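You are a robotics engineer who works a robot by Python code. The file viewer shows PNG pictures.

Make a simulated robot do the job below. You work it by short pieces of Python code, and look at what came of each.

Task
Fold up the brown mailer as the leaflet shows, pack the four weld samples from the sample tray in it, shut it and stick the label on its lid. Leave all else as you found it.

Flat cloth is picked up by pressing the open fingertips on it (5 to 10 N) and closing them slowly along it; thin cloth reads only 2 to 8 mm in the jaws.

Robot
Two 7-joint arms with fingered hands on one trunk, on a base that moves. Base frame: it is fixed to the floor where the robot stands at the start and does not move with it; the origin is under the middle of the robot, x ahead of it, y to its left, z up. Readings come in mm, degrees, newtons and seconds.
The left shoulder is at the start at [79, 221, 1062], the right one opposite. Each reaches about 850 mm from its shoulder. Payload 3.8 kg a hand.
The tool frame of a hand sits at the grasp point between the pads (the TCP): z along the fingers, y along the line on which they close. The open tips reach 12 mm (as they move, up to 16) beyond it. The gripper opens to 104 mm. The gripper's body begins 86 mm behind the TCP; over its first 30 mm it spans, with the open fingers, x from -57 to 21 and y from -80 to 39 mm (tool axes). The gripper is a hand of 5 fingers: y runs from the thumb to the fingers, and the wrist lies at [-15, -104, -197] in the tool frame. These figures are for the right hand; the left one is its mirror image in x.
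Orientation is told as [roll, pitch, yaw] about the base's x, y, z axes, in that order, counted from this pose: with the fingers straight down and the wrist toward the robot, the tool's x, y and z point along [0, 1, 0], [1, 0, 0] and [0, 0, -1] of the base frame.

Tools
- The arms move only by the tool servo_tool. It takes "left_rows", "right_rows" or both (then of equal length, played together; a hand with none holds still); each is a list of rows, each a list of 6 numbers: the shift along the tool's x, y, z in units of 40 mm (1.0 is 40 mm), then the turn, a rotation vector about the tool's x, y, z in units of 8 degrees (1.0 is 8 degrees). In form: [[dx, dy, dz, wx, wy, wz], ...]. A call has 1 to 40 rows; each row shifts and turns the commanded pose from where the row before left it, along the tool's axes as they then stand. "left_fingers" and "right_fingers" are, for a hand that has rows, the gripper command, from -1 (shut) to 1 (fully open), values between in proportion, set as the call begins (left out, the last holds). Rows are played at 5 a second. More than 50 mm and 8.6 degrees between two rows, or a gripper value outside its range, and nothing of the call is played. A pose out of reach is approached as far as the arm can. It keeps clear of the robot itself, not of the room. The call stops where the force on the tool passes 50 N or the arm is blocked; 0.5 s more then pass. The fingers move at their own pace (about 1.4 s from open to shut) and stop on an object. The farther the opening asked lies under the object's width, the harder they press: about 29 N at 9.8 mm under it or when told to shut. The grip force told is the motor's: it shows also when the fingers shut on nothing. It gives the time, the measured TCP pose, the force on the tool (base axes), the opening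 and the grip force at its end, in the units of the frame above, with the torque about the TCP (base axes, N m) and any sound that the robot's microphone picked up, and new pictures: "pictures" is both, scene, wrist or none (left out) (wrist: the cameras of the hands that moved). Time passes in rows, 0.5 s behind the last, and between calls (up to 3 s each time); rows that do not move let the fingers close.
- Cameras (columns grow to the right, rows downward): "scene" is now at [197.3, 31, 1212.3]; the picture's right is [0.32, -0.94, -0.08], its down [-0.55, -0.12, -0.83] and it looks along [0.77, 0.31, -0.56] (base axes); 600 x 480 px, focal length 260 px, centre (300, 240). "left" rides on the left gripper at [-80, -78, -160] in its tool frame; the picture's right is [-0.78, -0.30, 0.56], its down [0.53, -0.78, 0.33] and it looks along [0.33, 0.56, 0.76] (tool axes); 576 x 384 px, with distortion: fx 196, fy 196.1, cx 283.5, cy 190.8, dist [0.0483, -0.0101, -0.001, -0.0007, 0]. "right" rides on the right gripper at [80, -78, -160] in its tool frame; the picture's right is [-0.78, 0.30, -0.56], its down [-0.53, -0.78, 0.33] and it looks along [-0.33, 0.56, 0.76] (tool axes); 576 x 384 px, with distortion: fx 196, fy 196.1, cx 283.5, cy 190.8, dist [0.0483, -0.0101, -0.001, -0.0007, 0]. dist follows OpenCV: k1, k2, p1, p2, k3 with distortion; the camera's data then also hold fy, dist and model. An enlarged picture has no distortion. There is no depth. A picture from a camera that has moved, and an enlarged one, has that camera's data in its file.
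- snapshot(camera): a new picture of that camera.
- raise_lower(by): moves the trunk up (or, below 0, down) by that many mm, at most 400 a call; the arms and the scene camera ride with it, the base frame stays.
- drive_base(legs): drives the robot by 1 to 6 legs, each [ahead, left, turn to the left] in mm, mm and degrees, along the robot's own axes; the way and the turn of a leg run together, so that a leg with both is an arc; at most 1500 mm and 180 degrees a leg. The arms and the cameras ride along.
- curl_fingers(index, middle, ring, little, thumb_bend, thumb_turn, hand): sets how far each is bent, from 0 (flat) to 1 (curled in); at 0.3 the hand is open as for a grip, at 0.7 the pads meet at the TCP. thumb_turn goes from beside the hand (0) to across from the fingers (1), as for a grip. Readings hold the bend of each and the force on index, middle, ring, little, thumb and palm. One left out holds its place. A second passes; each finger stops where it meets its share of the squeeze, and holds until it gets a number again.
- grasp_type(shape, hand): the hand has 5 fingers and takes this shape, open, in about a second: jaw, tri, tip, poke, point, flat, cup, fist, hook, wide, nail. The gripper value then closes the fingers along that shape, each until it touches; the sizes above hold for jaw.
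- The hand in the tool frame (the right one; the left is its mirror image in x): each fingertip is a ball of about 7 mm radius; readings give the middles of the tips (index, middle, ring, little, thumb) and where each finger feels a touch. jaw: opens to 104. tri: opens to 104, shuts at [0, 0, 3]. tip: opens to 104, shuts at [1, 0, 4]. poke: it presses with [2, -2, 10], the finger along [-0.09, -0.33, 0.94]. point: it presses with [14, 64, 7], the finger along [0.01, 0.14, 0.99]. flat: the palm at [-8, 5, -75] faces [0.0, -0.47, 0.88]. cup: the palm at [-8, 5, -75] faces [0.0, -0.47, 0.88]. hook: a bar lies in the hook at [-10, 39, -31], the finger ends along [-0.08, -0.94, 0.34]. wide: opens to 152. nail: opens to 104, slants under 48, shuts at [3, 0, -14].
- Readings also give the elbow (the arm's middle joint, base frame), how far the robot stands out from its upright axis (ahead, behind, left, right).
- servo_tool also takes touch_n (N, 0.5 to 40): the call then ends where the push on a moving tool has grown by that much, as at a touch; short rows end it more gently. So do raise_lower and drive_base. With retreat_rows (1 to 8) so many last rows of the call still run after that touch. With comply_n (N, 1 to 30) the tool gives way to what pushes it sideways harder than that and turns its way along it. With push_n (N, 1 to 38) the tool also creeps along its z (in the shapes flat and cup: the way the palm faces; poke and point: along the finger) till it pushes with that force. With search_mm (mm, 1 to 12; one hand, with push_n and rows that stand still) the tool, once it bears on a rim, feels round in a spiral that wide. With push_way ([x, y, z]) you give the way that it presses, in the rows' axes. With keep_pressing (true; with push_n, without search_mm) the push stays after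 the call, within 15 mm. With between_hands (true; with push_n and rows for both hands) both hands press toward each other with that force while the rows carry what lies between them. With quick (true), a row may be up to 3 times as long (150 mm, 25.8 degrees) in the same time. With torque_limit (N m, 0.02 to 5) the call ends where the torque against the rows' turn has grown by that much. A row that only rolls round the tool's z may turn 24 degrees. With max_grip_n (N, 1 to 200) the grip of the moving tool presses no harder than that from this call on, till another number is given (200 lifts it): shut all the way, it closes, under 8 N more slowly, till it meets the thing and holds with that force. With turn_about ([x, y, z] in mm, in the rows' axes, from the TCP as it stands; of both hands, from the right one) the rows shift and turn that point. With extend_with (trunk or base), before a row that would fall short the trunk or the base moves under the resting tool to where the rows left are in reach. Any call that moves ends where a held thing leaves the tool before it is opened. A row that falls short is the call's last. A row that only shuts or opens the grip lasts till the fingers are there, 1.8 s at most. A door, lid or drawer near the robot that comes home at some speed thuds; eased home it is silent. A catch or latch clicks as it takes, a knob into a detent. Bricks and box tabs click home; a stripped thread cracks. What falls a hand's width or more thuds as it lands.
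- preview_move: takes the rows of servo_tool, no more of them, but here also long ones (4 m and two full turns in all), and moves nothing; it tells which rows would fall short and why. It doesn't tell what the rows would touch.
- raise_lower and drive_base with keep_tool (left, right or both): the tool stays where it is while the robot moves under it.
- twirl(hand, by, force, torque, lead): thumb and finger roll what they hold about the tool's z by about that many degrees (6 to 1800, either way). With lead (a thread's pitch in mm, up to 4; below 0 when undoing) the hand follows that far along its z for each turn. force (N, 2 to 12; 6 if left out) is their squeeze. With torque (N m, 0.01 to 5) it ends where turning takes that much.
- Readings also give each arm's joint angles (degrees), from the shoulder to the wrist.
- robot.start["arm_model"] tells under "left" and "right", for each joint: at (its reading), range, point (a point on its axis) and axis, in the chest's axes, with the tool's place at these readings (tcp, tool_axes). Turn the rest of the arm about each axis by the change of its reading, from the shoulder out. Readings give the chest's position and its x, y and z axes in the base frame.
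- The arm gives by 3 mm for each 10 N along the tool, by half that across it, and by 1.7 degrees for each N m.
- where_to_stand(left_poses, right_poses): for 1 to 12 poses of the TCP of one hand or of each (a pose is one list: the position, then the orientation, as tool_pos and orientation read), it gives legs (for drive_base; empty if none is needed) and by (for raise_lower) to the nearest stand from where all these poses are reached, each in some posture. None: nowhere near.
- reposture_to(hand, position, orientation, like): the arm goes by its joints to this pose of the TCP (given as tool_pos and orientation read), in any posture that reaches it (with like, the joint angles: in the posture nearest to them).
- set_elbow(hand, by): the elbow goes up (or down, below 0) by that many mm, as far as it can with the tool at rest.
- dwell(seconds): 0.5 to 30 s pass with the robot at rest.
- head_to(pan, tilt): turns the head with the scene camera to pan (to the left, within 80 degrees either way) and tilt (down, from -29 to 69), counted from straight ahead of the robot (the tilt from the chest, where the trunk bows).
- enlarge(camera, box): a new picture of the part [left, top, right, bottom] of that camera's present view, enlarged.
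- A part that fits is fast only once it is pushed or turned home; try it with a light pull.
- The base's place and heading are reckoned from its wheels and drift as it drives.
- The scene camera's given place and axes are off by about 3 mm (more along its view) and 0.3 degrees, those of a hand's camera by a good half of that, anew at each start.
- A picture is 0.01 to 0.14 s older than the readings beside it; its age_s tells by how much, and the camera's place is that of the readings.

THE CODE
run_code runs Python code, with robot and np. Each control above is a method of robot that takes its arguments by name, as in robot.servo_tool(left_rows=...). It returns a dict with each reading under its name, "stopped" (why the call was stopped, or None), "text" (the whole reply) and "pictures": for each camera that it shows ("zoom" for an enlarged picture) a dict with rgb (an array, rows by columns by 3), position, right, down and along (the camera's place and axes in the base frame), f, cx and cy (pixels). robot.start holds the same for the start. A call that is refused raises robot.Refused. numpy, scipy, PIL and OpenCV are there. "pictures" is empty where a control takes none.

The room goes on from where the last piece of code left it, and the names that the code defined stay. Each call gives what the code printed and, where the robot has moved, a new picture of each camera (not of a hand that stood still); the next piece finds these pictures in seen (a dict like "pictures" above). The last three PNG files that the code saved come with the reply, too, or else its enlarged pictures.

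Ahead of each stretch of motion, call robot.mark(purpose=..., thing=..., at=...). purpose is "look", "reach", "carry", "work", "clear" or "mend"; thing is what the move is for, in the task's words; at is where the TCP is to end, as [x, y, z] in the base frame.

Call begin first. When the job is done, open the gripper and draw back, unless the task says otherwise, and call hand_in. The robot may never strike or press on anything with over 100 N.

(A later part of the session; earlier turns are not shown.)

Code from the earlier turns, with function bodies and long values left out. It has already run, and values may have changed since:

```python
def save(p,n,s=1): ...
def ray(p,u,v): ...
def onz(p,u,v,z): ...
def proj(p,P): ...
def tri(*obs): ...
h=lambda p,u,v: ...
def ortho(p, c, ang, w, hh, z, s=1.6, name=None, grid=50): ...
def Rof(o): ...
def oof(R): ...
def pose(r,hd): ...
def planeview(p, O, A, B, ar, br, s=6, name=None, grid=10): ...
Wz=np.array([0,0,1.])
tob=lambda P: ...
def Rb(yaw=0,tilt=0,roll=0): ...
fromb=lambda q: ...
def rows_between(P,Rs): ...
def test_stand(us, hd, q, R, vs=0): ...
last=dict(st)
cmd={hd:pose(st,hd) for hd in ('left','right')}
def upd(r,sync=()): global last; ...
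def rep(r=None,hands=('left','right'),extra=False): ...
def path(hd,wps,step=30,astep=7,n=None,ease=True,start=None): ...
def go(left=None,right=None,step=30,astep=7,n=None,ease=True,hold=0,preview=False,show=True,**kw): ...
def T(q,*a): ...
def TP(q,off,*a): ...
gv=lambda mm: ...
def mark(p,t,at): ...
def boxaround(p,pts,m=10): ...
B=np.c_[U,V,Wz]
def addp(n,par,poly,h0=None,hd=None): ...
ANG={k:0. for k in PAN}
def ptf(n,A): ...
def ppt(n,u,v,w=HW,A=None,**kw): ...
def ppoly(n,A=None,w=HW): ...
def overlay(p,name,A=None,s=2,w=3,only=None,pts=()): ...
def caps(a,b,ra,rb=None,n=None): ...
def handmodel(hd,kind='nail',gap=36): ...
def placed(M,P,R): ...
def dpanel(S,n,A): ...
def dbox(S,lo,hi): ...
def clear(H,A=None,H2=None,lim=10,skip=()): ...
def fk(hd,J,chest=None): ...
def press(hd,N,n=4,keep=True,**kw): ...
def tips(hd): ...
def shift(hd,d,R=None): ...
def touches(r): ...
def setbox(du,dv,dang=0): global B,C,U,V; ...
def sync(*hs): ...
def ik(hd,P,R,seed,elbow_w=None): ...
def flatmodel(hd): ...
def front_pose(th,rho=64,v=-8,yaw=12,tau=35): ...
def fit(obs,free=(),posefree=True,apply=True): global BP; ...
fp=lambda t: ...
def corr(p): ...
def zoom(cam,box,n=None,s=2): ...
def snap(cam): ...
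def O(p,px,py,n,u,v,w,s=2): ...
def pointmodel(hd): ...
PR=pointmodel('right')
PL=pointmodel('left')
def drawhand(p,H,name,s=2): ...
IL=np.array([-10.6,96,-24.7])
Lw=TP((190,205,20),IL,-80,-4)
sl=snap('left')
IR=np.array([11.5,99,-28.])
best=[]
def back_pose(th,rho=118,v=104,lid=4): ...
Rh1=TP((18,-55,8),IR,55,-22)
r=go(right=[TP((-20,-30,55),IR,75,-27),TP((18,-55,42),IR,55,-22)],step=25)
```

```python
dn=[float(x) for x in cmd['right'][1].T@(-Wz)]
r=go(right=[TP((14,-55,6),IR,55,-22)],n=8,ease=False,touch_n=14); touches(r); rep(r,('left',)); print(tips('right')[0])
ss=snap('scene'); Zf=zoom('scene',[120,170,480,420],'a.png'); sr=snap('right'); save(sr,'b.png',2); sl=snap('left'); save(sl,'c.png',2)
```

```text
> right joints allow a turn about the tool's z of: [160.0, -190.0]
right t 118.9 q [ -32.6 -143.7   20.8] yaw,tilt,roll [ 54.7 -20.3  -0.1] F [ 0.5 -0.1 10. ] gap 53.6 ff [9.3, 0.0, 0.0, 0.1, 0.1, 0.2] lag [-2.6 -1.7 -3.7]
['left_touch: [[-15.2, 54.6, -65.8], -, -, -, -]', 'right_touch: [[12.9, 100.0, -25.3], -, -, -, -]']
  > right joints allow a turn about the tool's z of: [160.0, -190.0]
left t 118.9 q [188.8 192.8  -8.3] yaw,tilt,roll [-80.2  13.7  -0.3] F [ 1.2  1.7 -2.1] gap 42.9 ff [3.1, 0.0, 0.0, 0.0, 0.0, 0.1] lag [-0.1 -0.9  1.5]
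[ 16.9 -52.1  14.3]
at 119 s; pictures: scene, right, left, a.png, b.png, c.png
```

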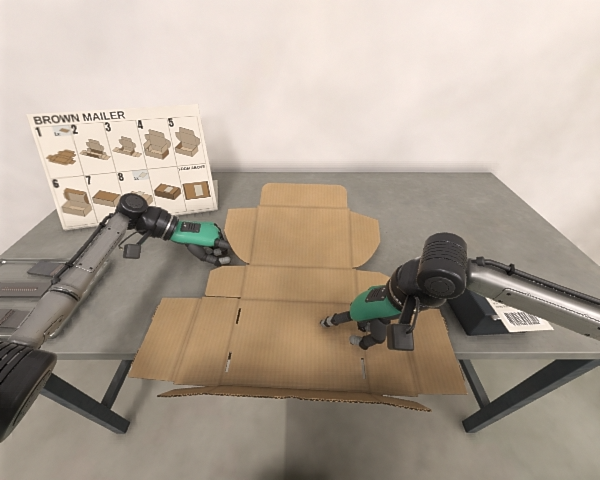

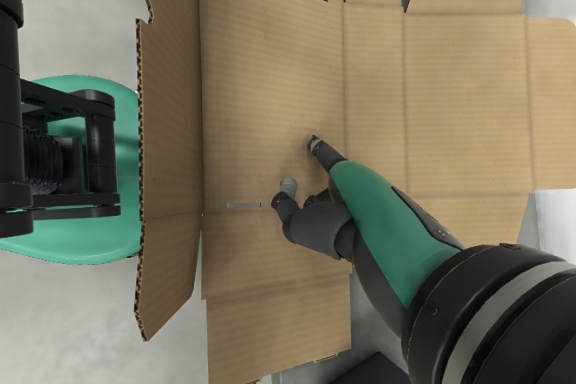

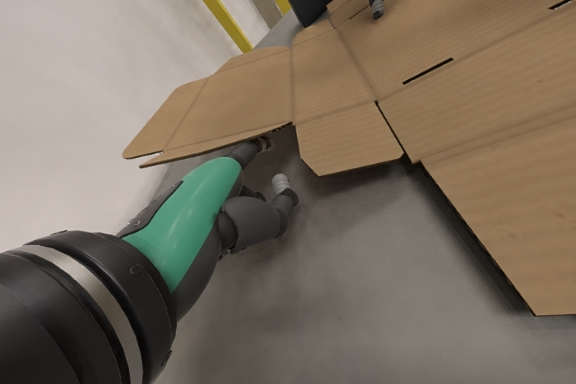

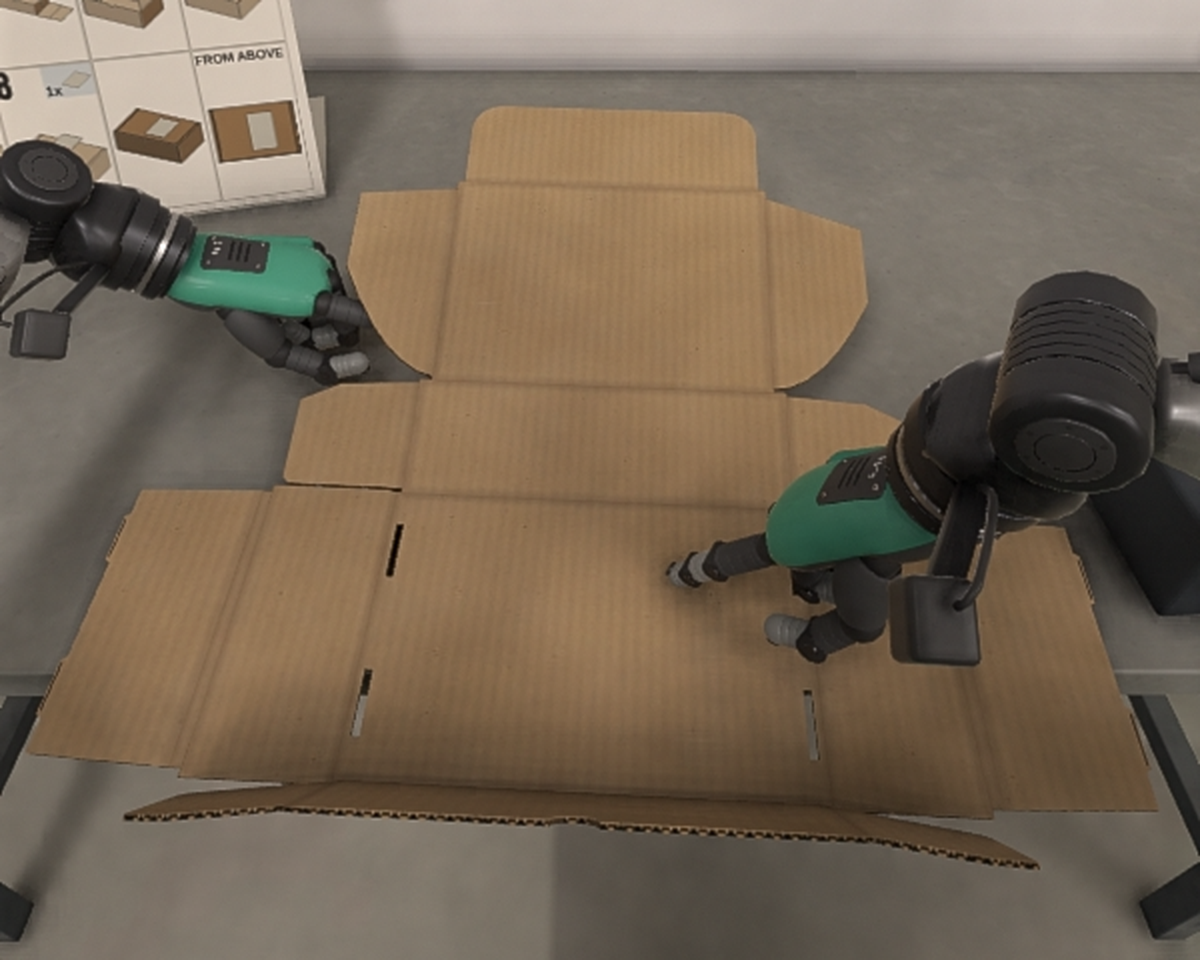

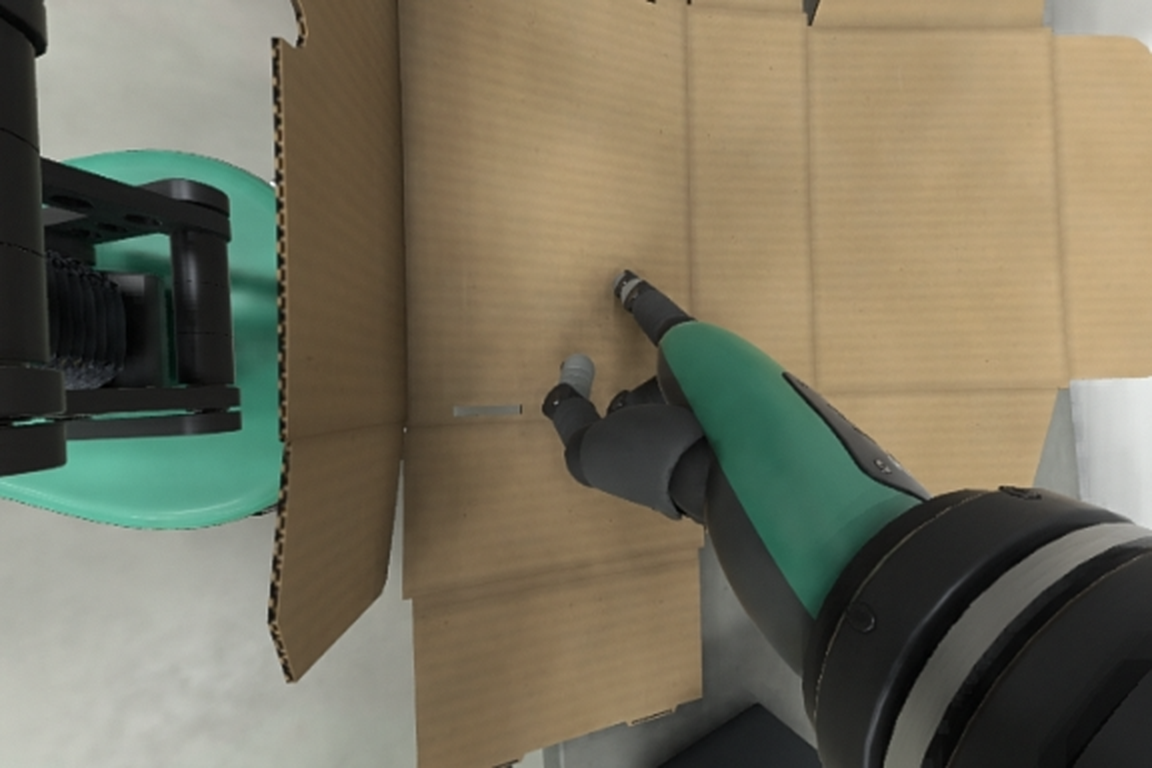

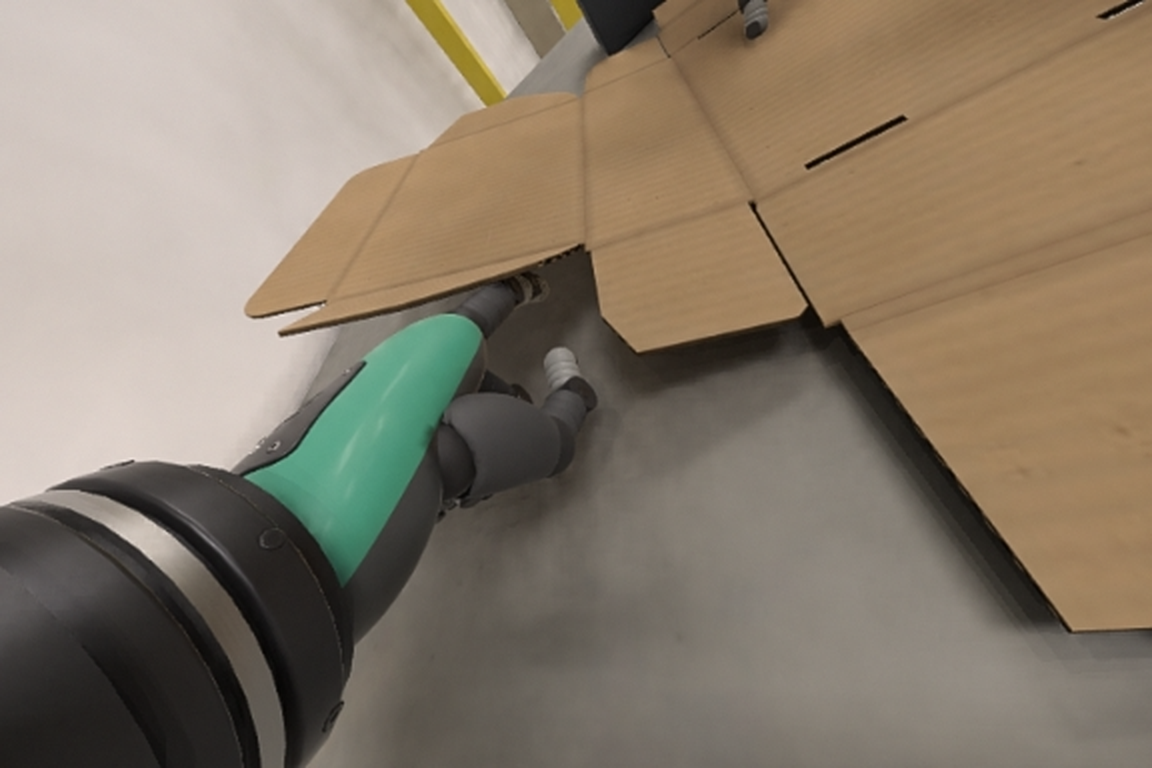

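```python
r=press('right',18,n=4,push_way=dn); touches(r); rep(r,('left',)); print(tips('right')[0],tips('left')[0],last['left_fingertips'])
Zf=zoom('scene',[120,170,480,420],'a.png')
```

```text
> right joints allow a turn about the tool's z of: [160.0, -190.0]
right t 120.5 q [ -34.2 -143.4   15.6] yaw,tilt,roll [ 55.2 -19.9   0.1] F [-0.4  2.6 10. ] gap 57.6 ff [9.5, 0.0, 0.0, 0.0, 0.1, 0.0] lag [0. 0. 0.]
['left_touch: [[-15.3, 51.6, -70.2], -, -, -, -]', 'right_touch: [[13.5, 105.4, -29.7], -, -, -, -]']
  > right joints allow a turn about the tool's z of: [160.0, -190.0]
left t 120.5 q [188.5 192.6  -7.9] yaw,tilt,roll [-80.1  13.8  -0.3] F [ 0.5  0.9 -2.7] gap 44.7 ff [2.4, 0.1, 0.1, 0.1, 0.0, 0.0] lag [ 0.1 -0.8  1.1]
[ 16.8 -46.7  13.1] [185.6 107.7  31.5] [[-17.6, 90.2, -18.3], [10.2, -12.0, -49.3], [23.5, -14.5, -53.3], [41.3, -15.3, -58.6], [-20.5, 31.2, -27.1]]
at 121 s; pictures: scene, right, a.png
```

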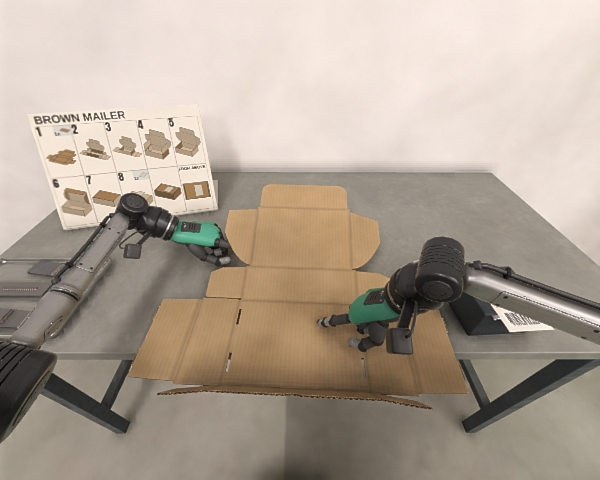

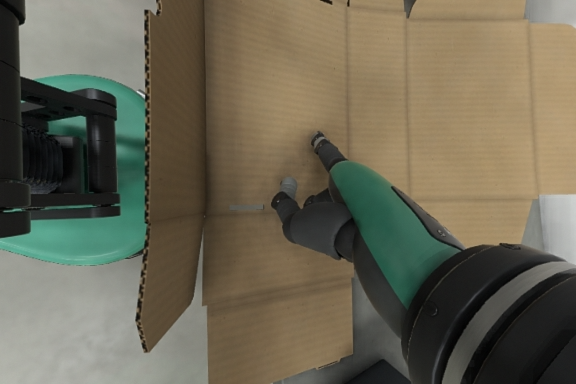

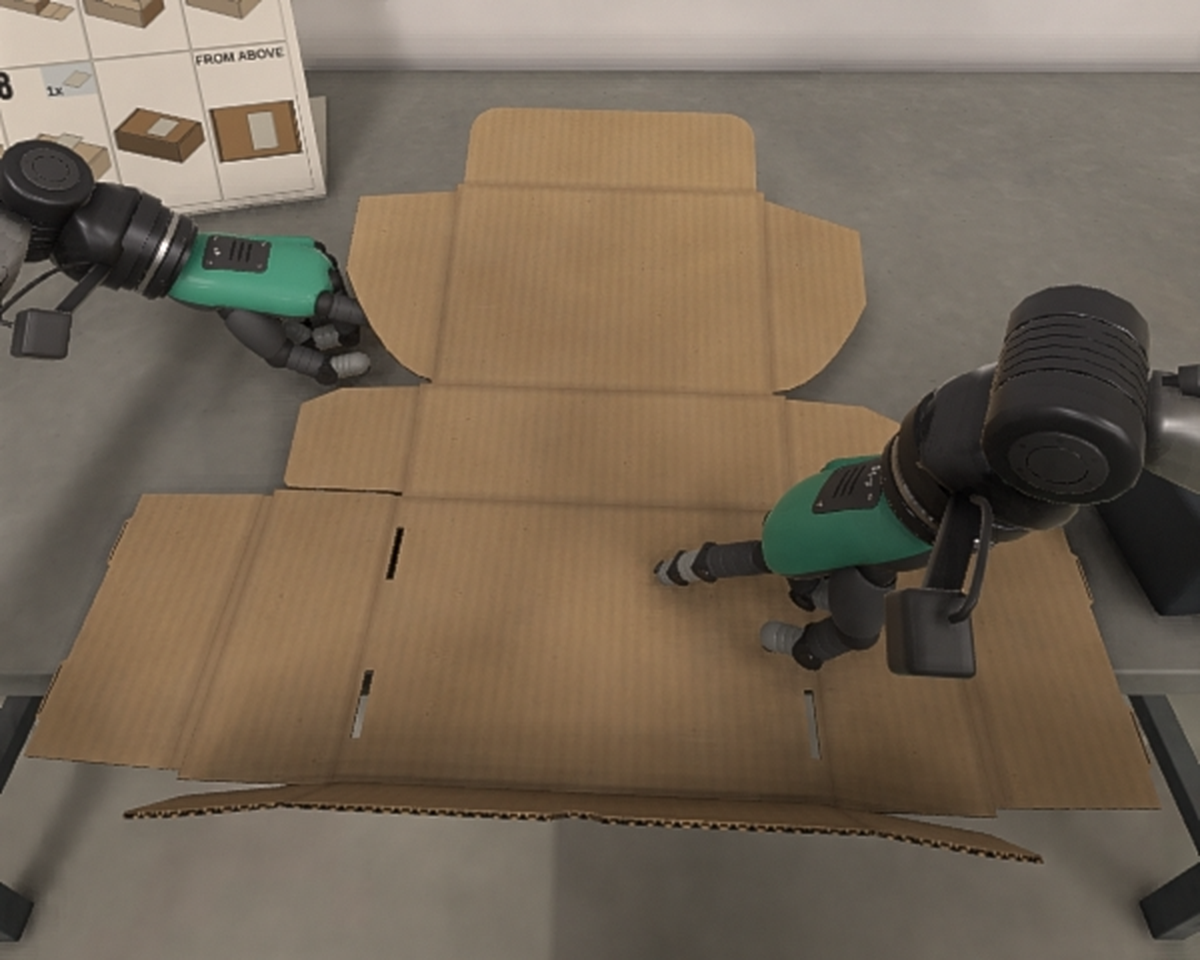

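```python
ANG.update(back=22,lid=5,leL=12)
obs=[O(Zf,395,553,'base',43,119.5,3),O(Zf,363,704,'base',-43,119.5,3),O(Zf,811,724,'base',-43,-119.5,3),O(Zf,143,494,'siL',77,288,3),O(Zf,28,756,'siL',-77,288,3),O(Zf,1159,807,'siR',-77,-288,3),
O(Zf,459,185,'lid',318.5,114,3),O(Zf,762,193,'lid',318.5,-114,3),O(Zf,431,381,'lid',161,114,3),O(Zf,775,393,'lid',161,-114,3),O(Zf,358,197,'leL',289,184,3),O(Zf,124,816,'feL',-141,200,1.5),O(Zf,1043,860,'feR',-141,-200,1.5)]
fit(obs,['back','lid','leL','front'])
pR,RR=pose(last,'right'); tipR=np.array(last['right_fingertips'][0]); q=tips('right')[0]; print(q)
tgt=TP((q[0],q[1],q[2]-2),np.array([12,99,-28.]),35,-47)
print(clear(placed(PR,*tgt),dict(ANG,back=85),lim=15))
go(right=[tgt],preview=True)
```

```text
pose [-178.9    0.    -2.6] {'back': np.float64(30.3), 'lid': np.float64(-9.5), 'leL': np.float64(22.1), 'front': np.float64(62.5)} res [2.1 2.4 2.  4.6 4.7 3.5 1.  0.8 0.5 1.  0.6 2.  0.6]
[ 31.6 -43.8  13.1]
[(1, 'index', 'base')]
7 rows: every row is in reach
right fingertips at the last pose, as now bent (base frame): [[550.0, 278.0, 793.0], [517.0, 220.0, 889.0], [529.0, 211.0, 895.0], [540.0, 206.0, 898.0], [505.0, 248.0, 842.0]]
at 123 s; pictures: scene, right, left
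```

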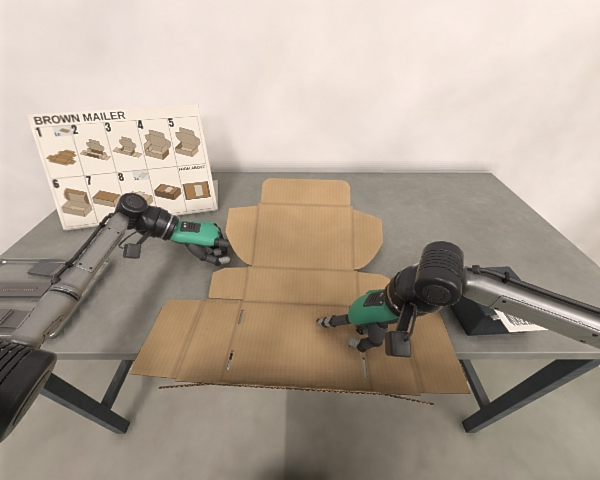

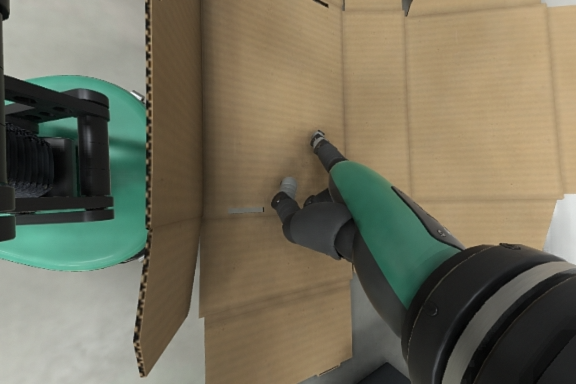

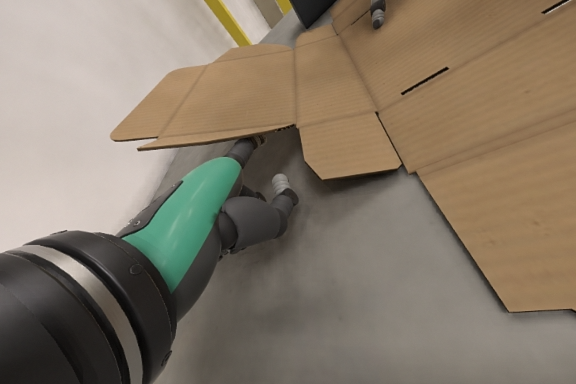

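```python
r=upd(robot.dwell(seconds=0.5),sync=('right',)); rep(r); touches(r); print(tips('right')[[0,4]],tips('left')[[0,4]])
Zf=zoom('scene',[120,170,480,420],'a.png')
```

```text
left t 123.1 q [193.1 203.1  -7.4] yaw,tilt,roll [-78.1  13.7  -0.2] F [ 0.3  1.6 -2.2] gap 45.9 ff [2.3, 0.0, 0.0, 0.0, 0.0, 0.0] lag [ 0.5 -1.5  0.6]
right t 123.1 q [ -11.3 -143.1    7.9] yaw,tilt,roll [ 56.4 -18.2  -0.1] F [ 2.6 -0.7 17.7] gap 57.1 ff [17.4, 0.1, 0.1, 0.1, 0.0, 0.0] lag [0. 0. 0.]
['left_touch: [[-13.2, 54.9, -66.5], -, -, -, -]', 'right_touch: [[15.0, 103.0, -29.0], -, -, -, -]']
[[  35.9  -45.5    7.1]
 [  -7.2 -100.7   23.5]] [[203.  121.   30.3]
 [178.1 175.6  26.4]]
at 123 s; pictures: scene, left, a.png
```

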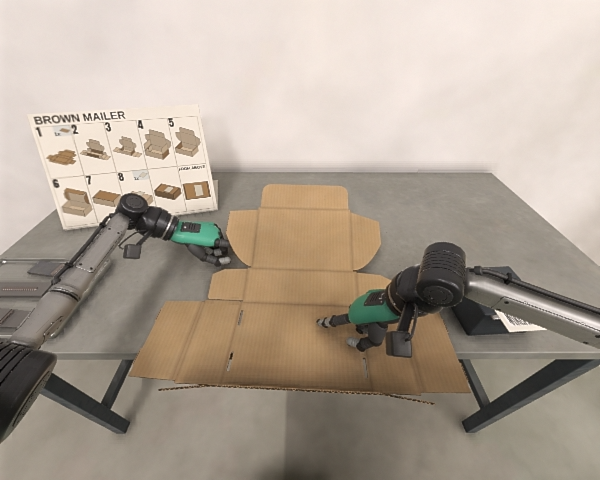

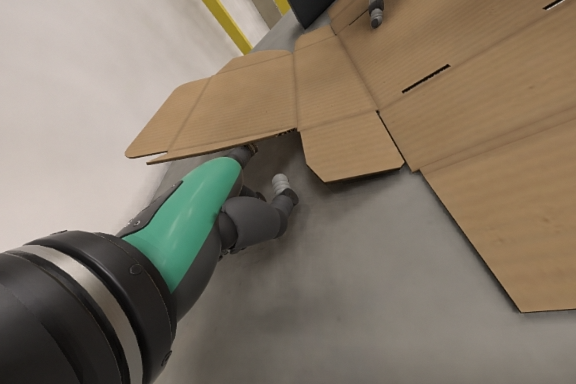

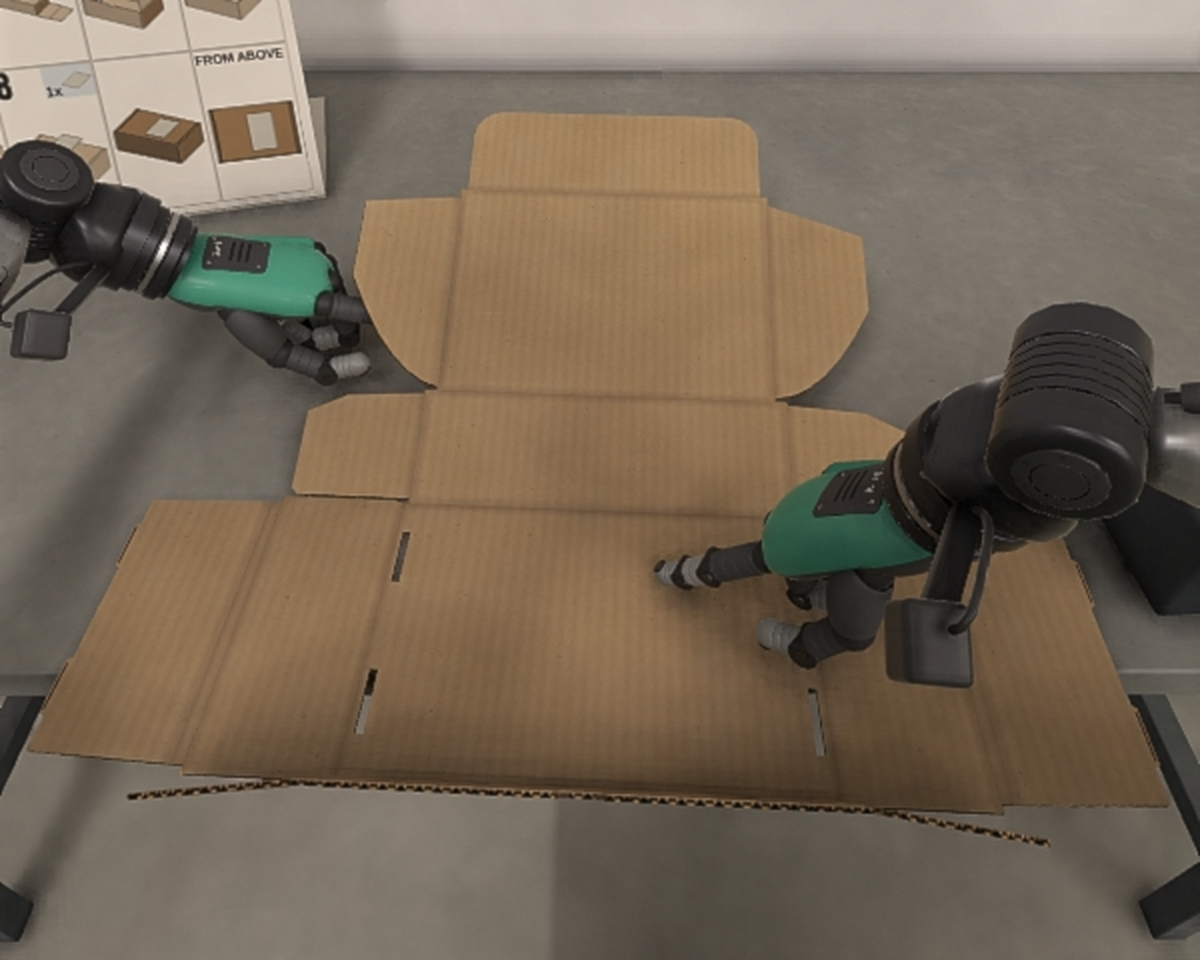

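```python
obs=[O(Zf,401,557,'base',43,119.5,3),O(Zf,367,701,'base',-43,119.5,3),O(Zf,817,721,'base',-43,-119.5,3),O(Zf,152,501,'siL',77,288,3),O(Zf,28,750,'siL',-77,288,3),O(Zf,1168,805,'siR',-77,-288,3),
O(Zf,463,191,'lid',318.5,114,3),O(Zf,766,198,'lid',318.5,-114,3),O(Zf,437,388,'lid',161,114,3),O(Zf,778,399,'lid',161,-114,3),O(Zf,366,201,'leL',289,184,3),O(Zf,128,797,'feL',-141,200,1.5),O(Zf,1049,844,'feR',-141,-200,1.5)]
fit(obs,['back','lid','leL','front'])
print(tips('left')[[0,4]],tips('right')[0])
HR=placed(PR,*pose(last,'right'))
def back_pose(th,rho=122,v=100,lid=2):
    A=dict(ANG,back=th,lid=lid)
    return TP(ppt('lid',80.4+rho,v,-7.5,A),IL,np.interp(th,[20,60,90],[-80,-90,-98]),np.interp(th,[20,90,140],[14,8,0]))
for th in (75,80,85,90): print(th,clear(HR,dict(ANG,back=th,lid=5,leL=15),lim=15))
go(left=[back_pose(t) for t in (25,35,45,55,65,75,82)],preview=True)
```

```text
pose [-179.5   -3.3   -2.7] {'back': np.float64(22.1), 'lid': np.float64(0.2), 'leL': np.float64(25.4), 'front': np.float64(69.4)} res [0.3 0.4 0.  1.4 1.5 2.3 0.4 0.6 1.  2.  0.5 0.4 0.4]
[[203.4 124.6  30.3]
 [178.4 179.1  26.4]] [ 36.4 -42.1   7.1]
75 [(-6, 'index', 'base'), (13, 'thumb', 'base')]
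80 [(-6, 'index', 'base'), (13, 'thumb', 'base')]
85 [(-6, 'index', 'base'), (13, 'thumb', 'base')]
90 [(-6, 'index', 'base'), (13, 'palm', 'back'), (13, 'palm', 'beR'), (13, 'thumb', 'base'), (14, 'palm', 'leR')]
6 rows: every row is in reach
left fingertips at the last pose, as now bent (base frame): [[595.0, 425.0, 921.0], [612.0, 537.0, 929.0], [625.0, 540.0, 933.0], [642.0, 543.0, 938.0], [583.0, 489.0, 914.0]]
at 125 s; pictures: scene, left
```

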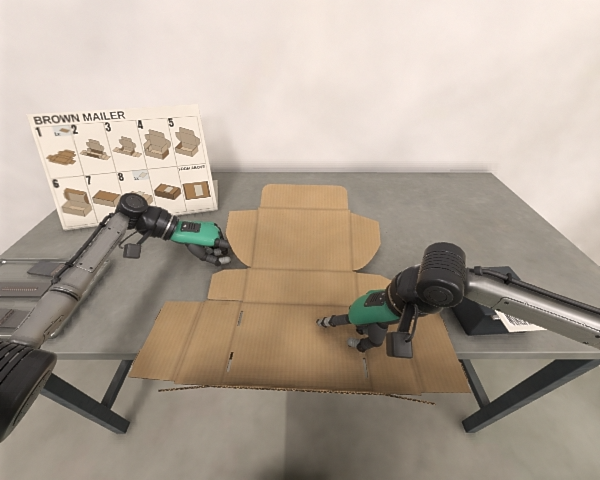

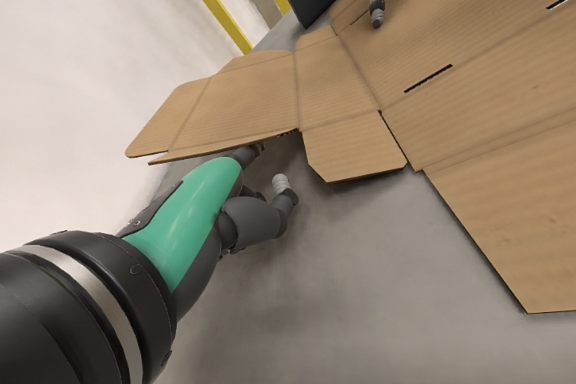

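```python
mark('work','back wall of the brown mailer',back_pose(88)[0])
r=go(left=[back_pose(24,v=112),back_pose(32,v=102)]+[back_pose(t) for t in (42,52,62,72,80,88)],step=12,hold=1); touches(r); rep(r,('right',)); print(tips('left')[[0,4]])
Zf=zoom('scene',[120,100,480,420]); overlay(Zf,'a.png',dict(ANG,back=85,lid=2))
```

```text
> left joints allow a turn about the tool's z of: [110.0, -240.0]
left t 128.1 q [115.  188.3  85.2] yaw,tilt,roll [-97.1   8.4   0. ] F [2.  1.7 0.1] gap 58.8 ff [1.6, 0.0, 0.0, 0.1, 0.0, 0.1] lag [-0.4  1.1  0.1]
['left_touch: [[-13.0, 86.2, -43.0], -, -, -, -]', 'right_touch: [[12.1, 103.1, -28.0], -, -, -, -]']
  > left joints allow a turn about the tool's z of: [110.0, -240.0]
right t 128.1 q [ -11.2 -137.1    9.4] yaw,tilt,roll [ 57.4 -18.2  -0.1] F [ 0.1  1.5 17.9] gap 56.9 ff [17.4, 0.0, 0.1, 0.1, 0.0, 0.0] lag [ 0.5 -2.7 -1.5]
[[100.2  93.7 132.4]
 [ 91.3 164.1 116.6]]
at 128 s; pictures: scene, left, a.png
```

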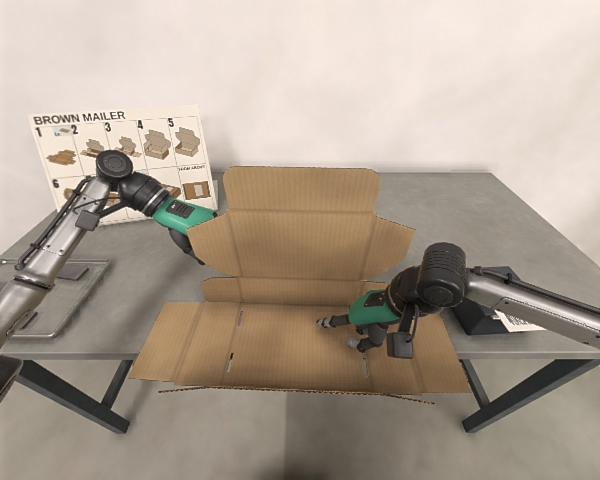

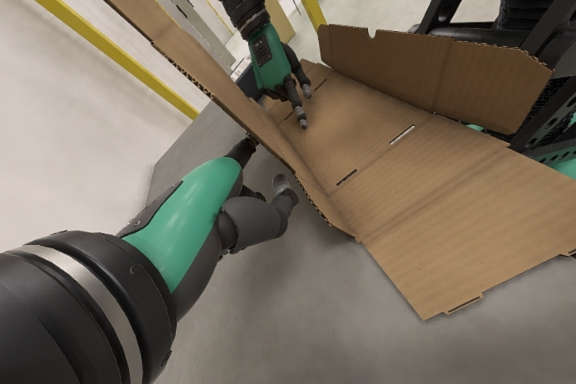

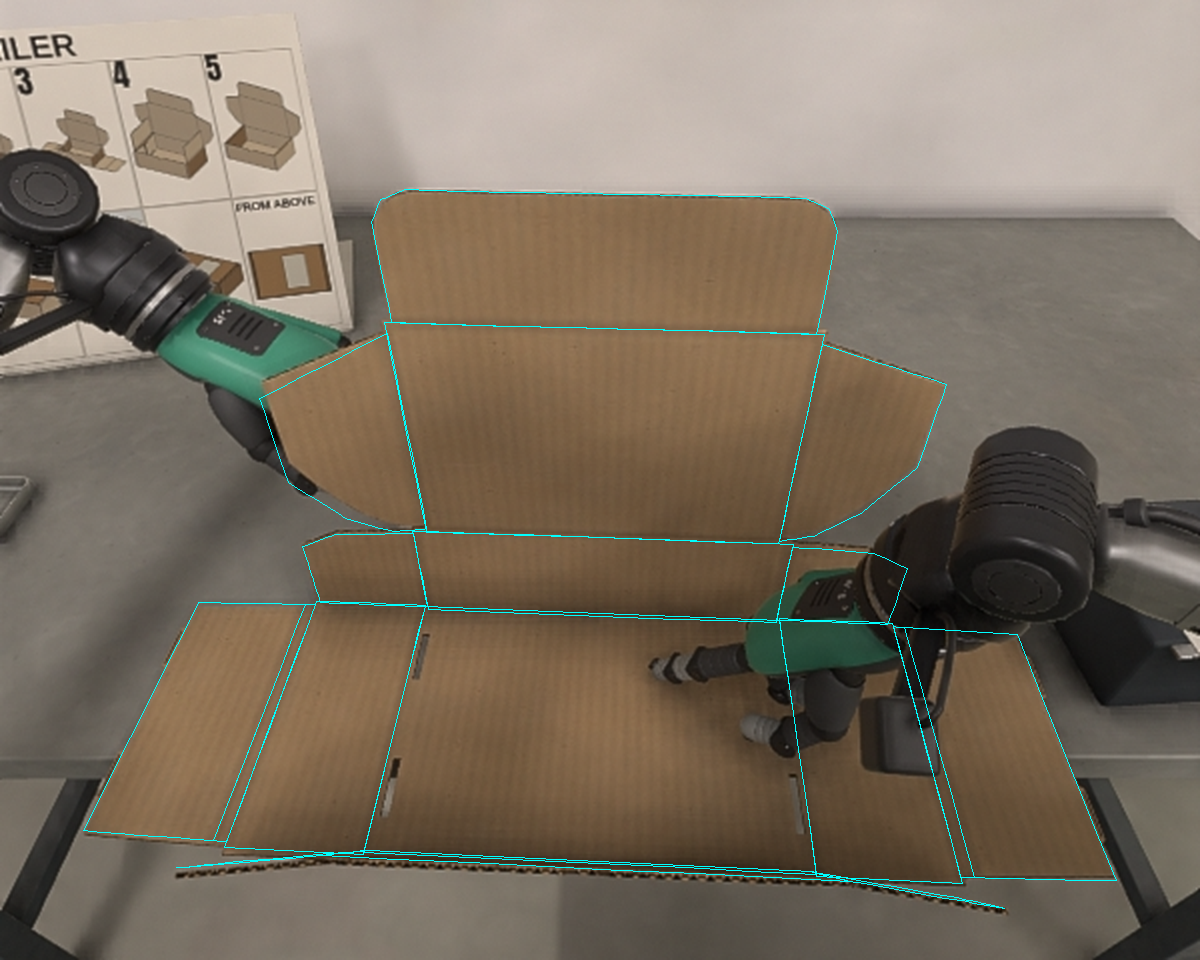

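```python
for i in range(4):
    r=upd(robot.dwell(seconds=1.5)); print(r['t'],r['left_finger forces'],np.array(r['left_ft_force'])@B,r['left_wrist_torque'])
```

```text
130.2 [1.2, 0.0, 0.1, 0.0, 0.0, 0.1] [ 0.7 -0.5 -0.4] [-0.06, 0.06, 0.11]
131.8 [1.6, 0.0, 0.0, 0.1, 0.1, 0.0] [ 0.9 -0.6  1.2] [-0.03, 0.1, 0.14]
133.4 [1.5, 0.1, 0.1, 0.0, 0.1, 0.0] [ 1.7 -0.7  0.3] [-0.02, 0.09, 0.17]
134.9 [1.3, 0.0, 0.0, 0.0, 0.1, 0.1] [0.7 0.2 0.1] [-0.01, 0.03, 0.1]
at 135 s; pictures: scene
```

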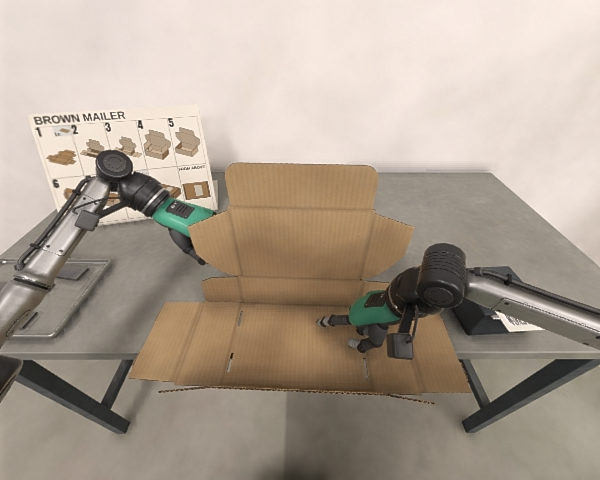

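```python
Rh2=TP((32,-232,8),IR,60,-40); H2=placed(PR,*Rh2)
for th in (90,110,125,140):
    A=dict(ANG,back=th,lid=6,leL=15); print(th,clear(H2,A,lim=12),clear(placed(PL,*back_pose(th,rho=185,lid=5)),A,H2,lim=5))
r=go(left=[back_pose(t,rho=rr,lid=2) for t,rr in ((75,126),(62,135),(50,150),(38,168),(25,182))],step=16,hold=1); touches(r); print(tips('left')[0])
Zf=zoom('scene',[120,100,480,420]); overlay(Zf,'a.png',dict(ANG,back=30,lid=0))
```

```text
90 [(-5, 'others', 'dispenser'), (-2, 'index', 'siR'), (14, 'thumb', 'dispenser')] [(1, 'index', 'lid'), (4, 'index', 'leL')]
110 [(-5, 'others', 'dispenser'), (-2, 'index', 'siR'), (14, 'thumb', 'dispenser')] [(1, 'index', 'lid'), (5, 'index', 'leL')]
125 [(-5, 'others', 'dispenser'), (-2, 'index', 'siR'), (14, 'thumb', 'dispenser')] [(1, 'index', 'lid')]
140 [(-5, 'others', 'dispenser'), (-2, 'index', 'siR'), (14, 'thumb', 'dispenser')] [(0, 'index', 'lid')]
  > left joints allow a turn about the tool's z of: [0.0, -190.0]
left t 139.2 q [245.8 187.3  25.7] yaw,tilt,roll [-81.2  13.8  -0.1] F [0.4 0.  0.9] gap 50.9 ff [0.0, 0.0, 0.0, 0.0, 0.0, 0.0] lag [-0.8  0.8  1.4]
['right_touch: [[12.6, 103.9, -29.2], -, -, -, -]']
[247.2  99.   72.3]
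at 139 s; pictures: scene, left, a.png
```

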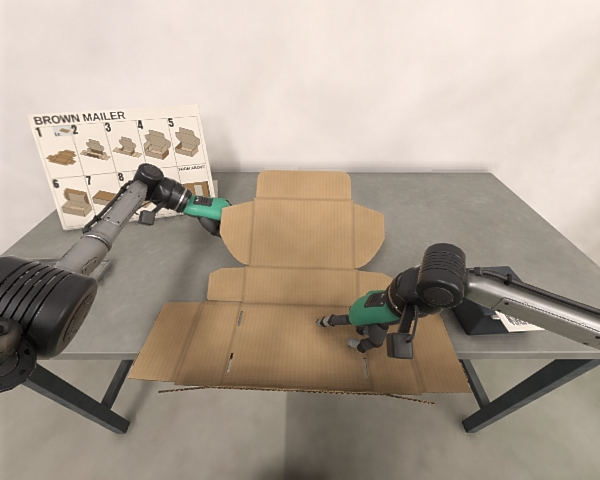

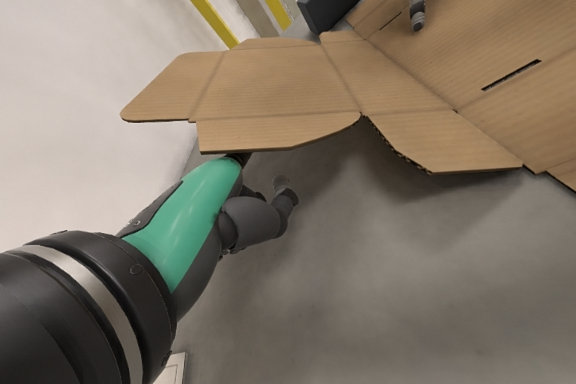

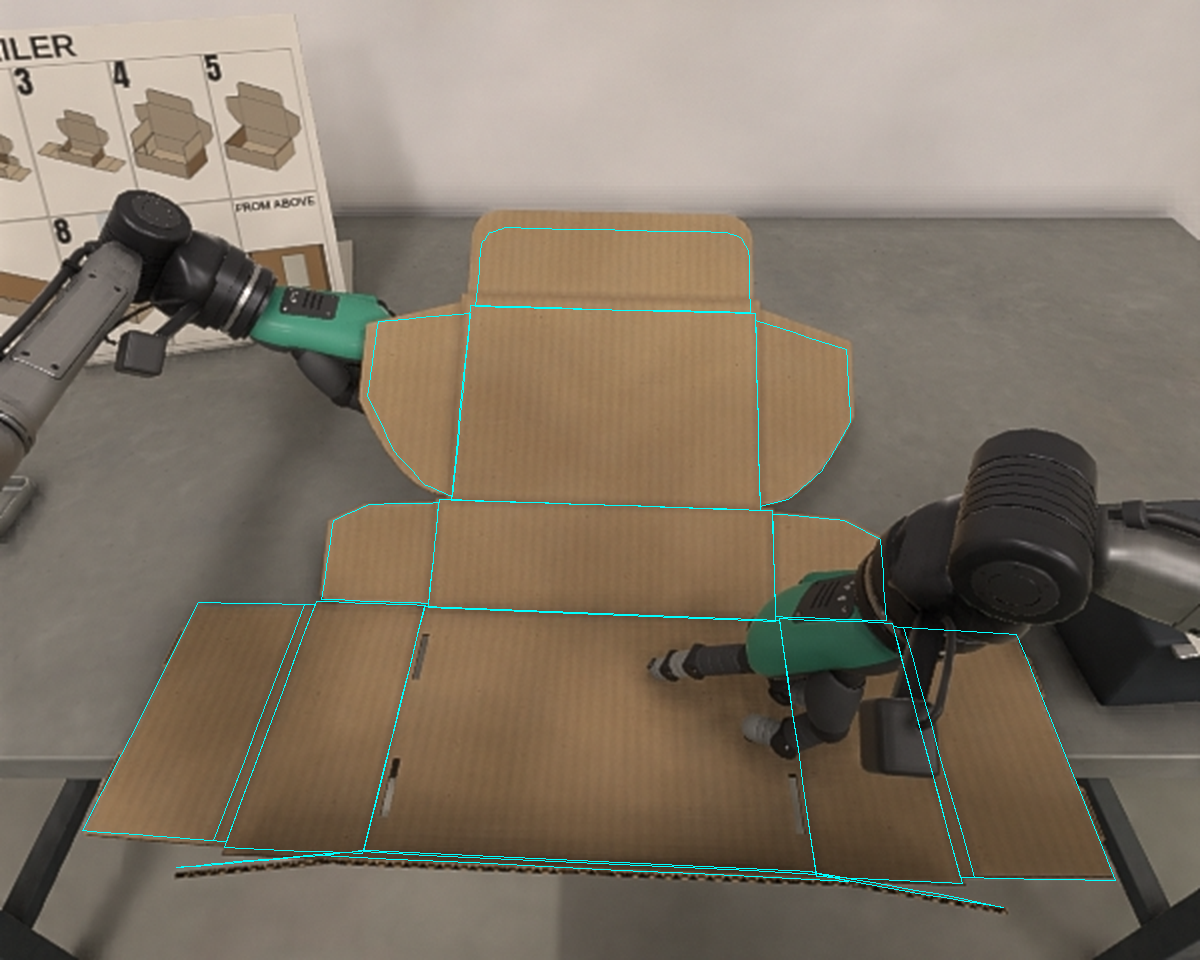

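```python
ANG.update(back=33,lid=0,leL=12)
for v in (-218,-226):
  for yaw in (20,35,50):
    for tau in (-42,-52):
        H2=placed(PR,*TP((30,v,8),IR,yaw,tau)); cs=set()
        for th in (90,110,125,140): cs|=set(c for c in clear(H2,dict(ANG,back=th,lid=6),lim=12) if c[2] not in('siR','srR'))
        print(v,yaw,tau,sorted(cs)[:3])
```

```text
-218 20 -42 [(8, 'index', 'soR')]
-218 20 -52 [(8, 'index', 'soR')]
-218 35 -42 [(8, 'index', 'soR'), (15, 'others', 'dispenser')]
-218 35 -52 [(8, 'index', 'soR')]
-218 50 -42 [(8, 'index', 'soR'), (11, 'others', 'dispenser')]
-218 50 -52 [(8, 'index', 'soR')]
-226 20 -42 [(16, 'others', 'dispenser'), (22, 'palm', 'dispenser')]
-226 20 -52 []
-226 35 -42 [(7, 'others', 'dispenser')]
-226 35 -52 [(17, 'others', 'dispenser')]
-226 50 -42 [(3, 'others', 'dispenser')]
-226 50 -52 [(17, 'others', 'dispenser')]
at 139 s; pictures: none, as the robot has not moved
```

```python
sync('right')
Rh2=TP((32,-219,22),IR,35,-52)
Rw=[shift('right',(0,-3,30)),TP((32,-170,45),IR,42,-42),Rh2]
r=go(right=Rw,preview=True); assert 'every row' in r['text']
mark('reach','side flap of the brown mailer',Rh2[0])
r=go(right=Rw,show=False); sync('right'); print(tips('right')[0],last['right_fingertips'][0])
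r=go(right=[shift('right',(0,0,-18))],n=3,ease=False,touch_n=6,show=False)
dn=[float(x) for x in cmd['right'][1].T@(-Wz)]
r=press('right',20,n=5,push_way=dn); touches(r); print(tips('right')[0])
go(left=[back_pose(t,rho=185,lid=4) for t in range(30,141,10)],preview=True)
```

```text
8 rows: every row is in reach
right fingertips at the last pose, as now bent (base frame): [[574.0, 102.0, 817.0], [550.0, 52.0, 920.0], [562.0, 43.0, 926.0], [574.0, 39.0, 929.0], [534.0, 76.0, 872.0]]
[  25.2 -227.4   16.4] [11.1, 95.7, -23.4]
  > right joints allow a turn about the tool's z of: [110.0, -110.0]
right t 143.8 q [ -25.  -273.8   71.9] yaw,tilt,roll [ 32.5 -52.7  -2.5] F [ 3.2  0.5 16.9] gap 50.0 ff [17.5, 0.0, 0.0, 0.1, 0.1, 0.1] lag [0. 0. 0.]
['right_touch: [[13.1, 102.7, -23.2], -, -, -, -]']
[  31.4 -222.2    9.9]
13 rows: every row is in reach
left fingertips at the last pose, as now bent (base frame): [[431.0, 400.0, 922.0], [452.0, 509.0, 945.0], [466.0, 511.0, 950.0], [483.0, 512.0, 955.0], [423.0, 466.0, 923.0]]
at 144 s; pictures: scene, right
```

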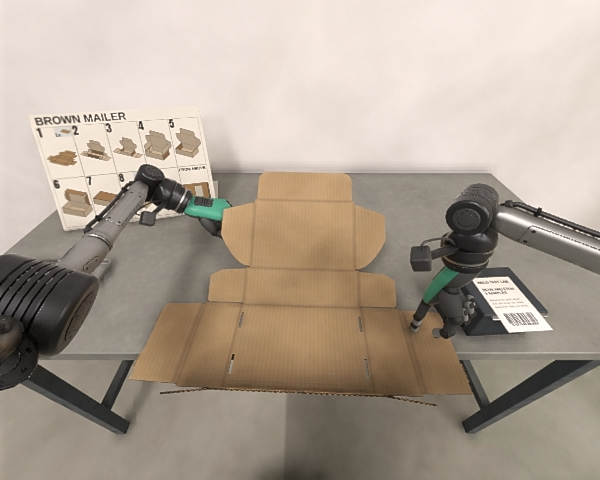

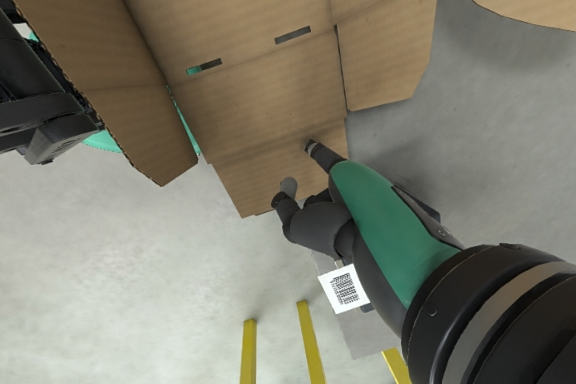

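```python
mark('work','back wall of the brown mailer',back_pose(138,rho=185,lid=4)[0])
r=go(left=[back_pose(t,rho=185,lid=3) for t in range(30,111,10)],step=20,hold=0); touches(r); rep(r,('right',)); print(tips('left')[0])
Zf=zoom('scene',[120,100,480,420]); overlay(Zf,'a.png',dict(ANG,back=108,lid=4))
```

```text
> left joints allow a turn about the tool's z of: [120.0, -210.0]
left t 148.1 q [ 44.  190.6 141.4] yaw,tilt,roll [-97.7   5.1   0.1] F [ 1.4 -0.9  1.3] gap 55.6 ff [1.2, 0.1, 0.0, 0.0, 0.1, 0.0] lag [-0.3  0.6  2.7]
['left_touch: [[-21.6, 102.4, -27.2], -, -, -, -]', 'right_touch: [[12.4, 104.3, -24.8], -, -, -, -]']
  > left joints allow a turn about the tool's z of: [120.0, -210.0]
right t 148.1 q [ -26.8 -273.8   71.7] yaw,tilt,roll [ 33.1 -52.5  -2.1] F [-1.3 -0.5 20.1] gap 51.5 ff [19.4, 0.1, 0.1, 0.0, 0.0, 0.0] lag [1.8 0.  0.2]
[ 14.7  95.8 180.4]
at 148 s; pictures: scene, left, a.png
```

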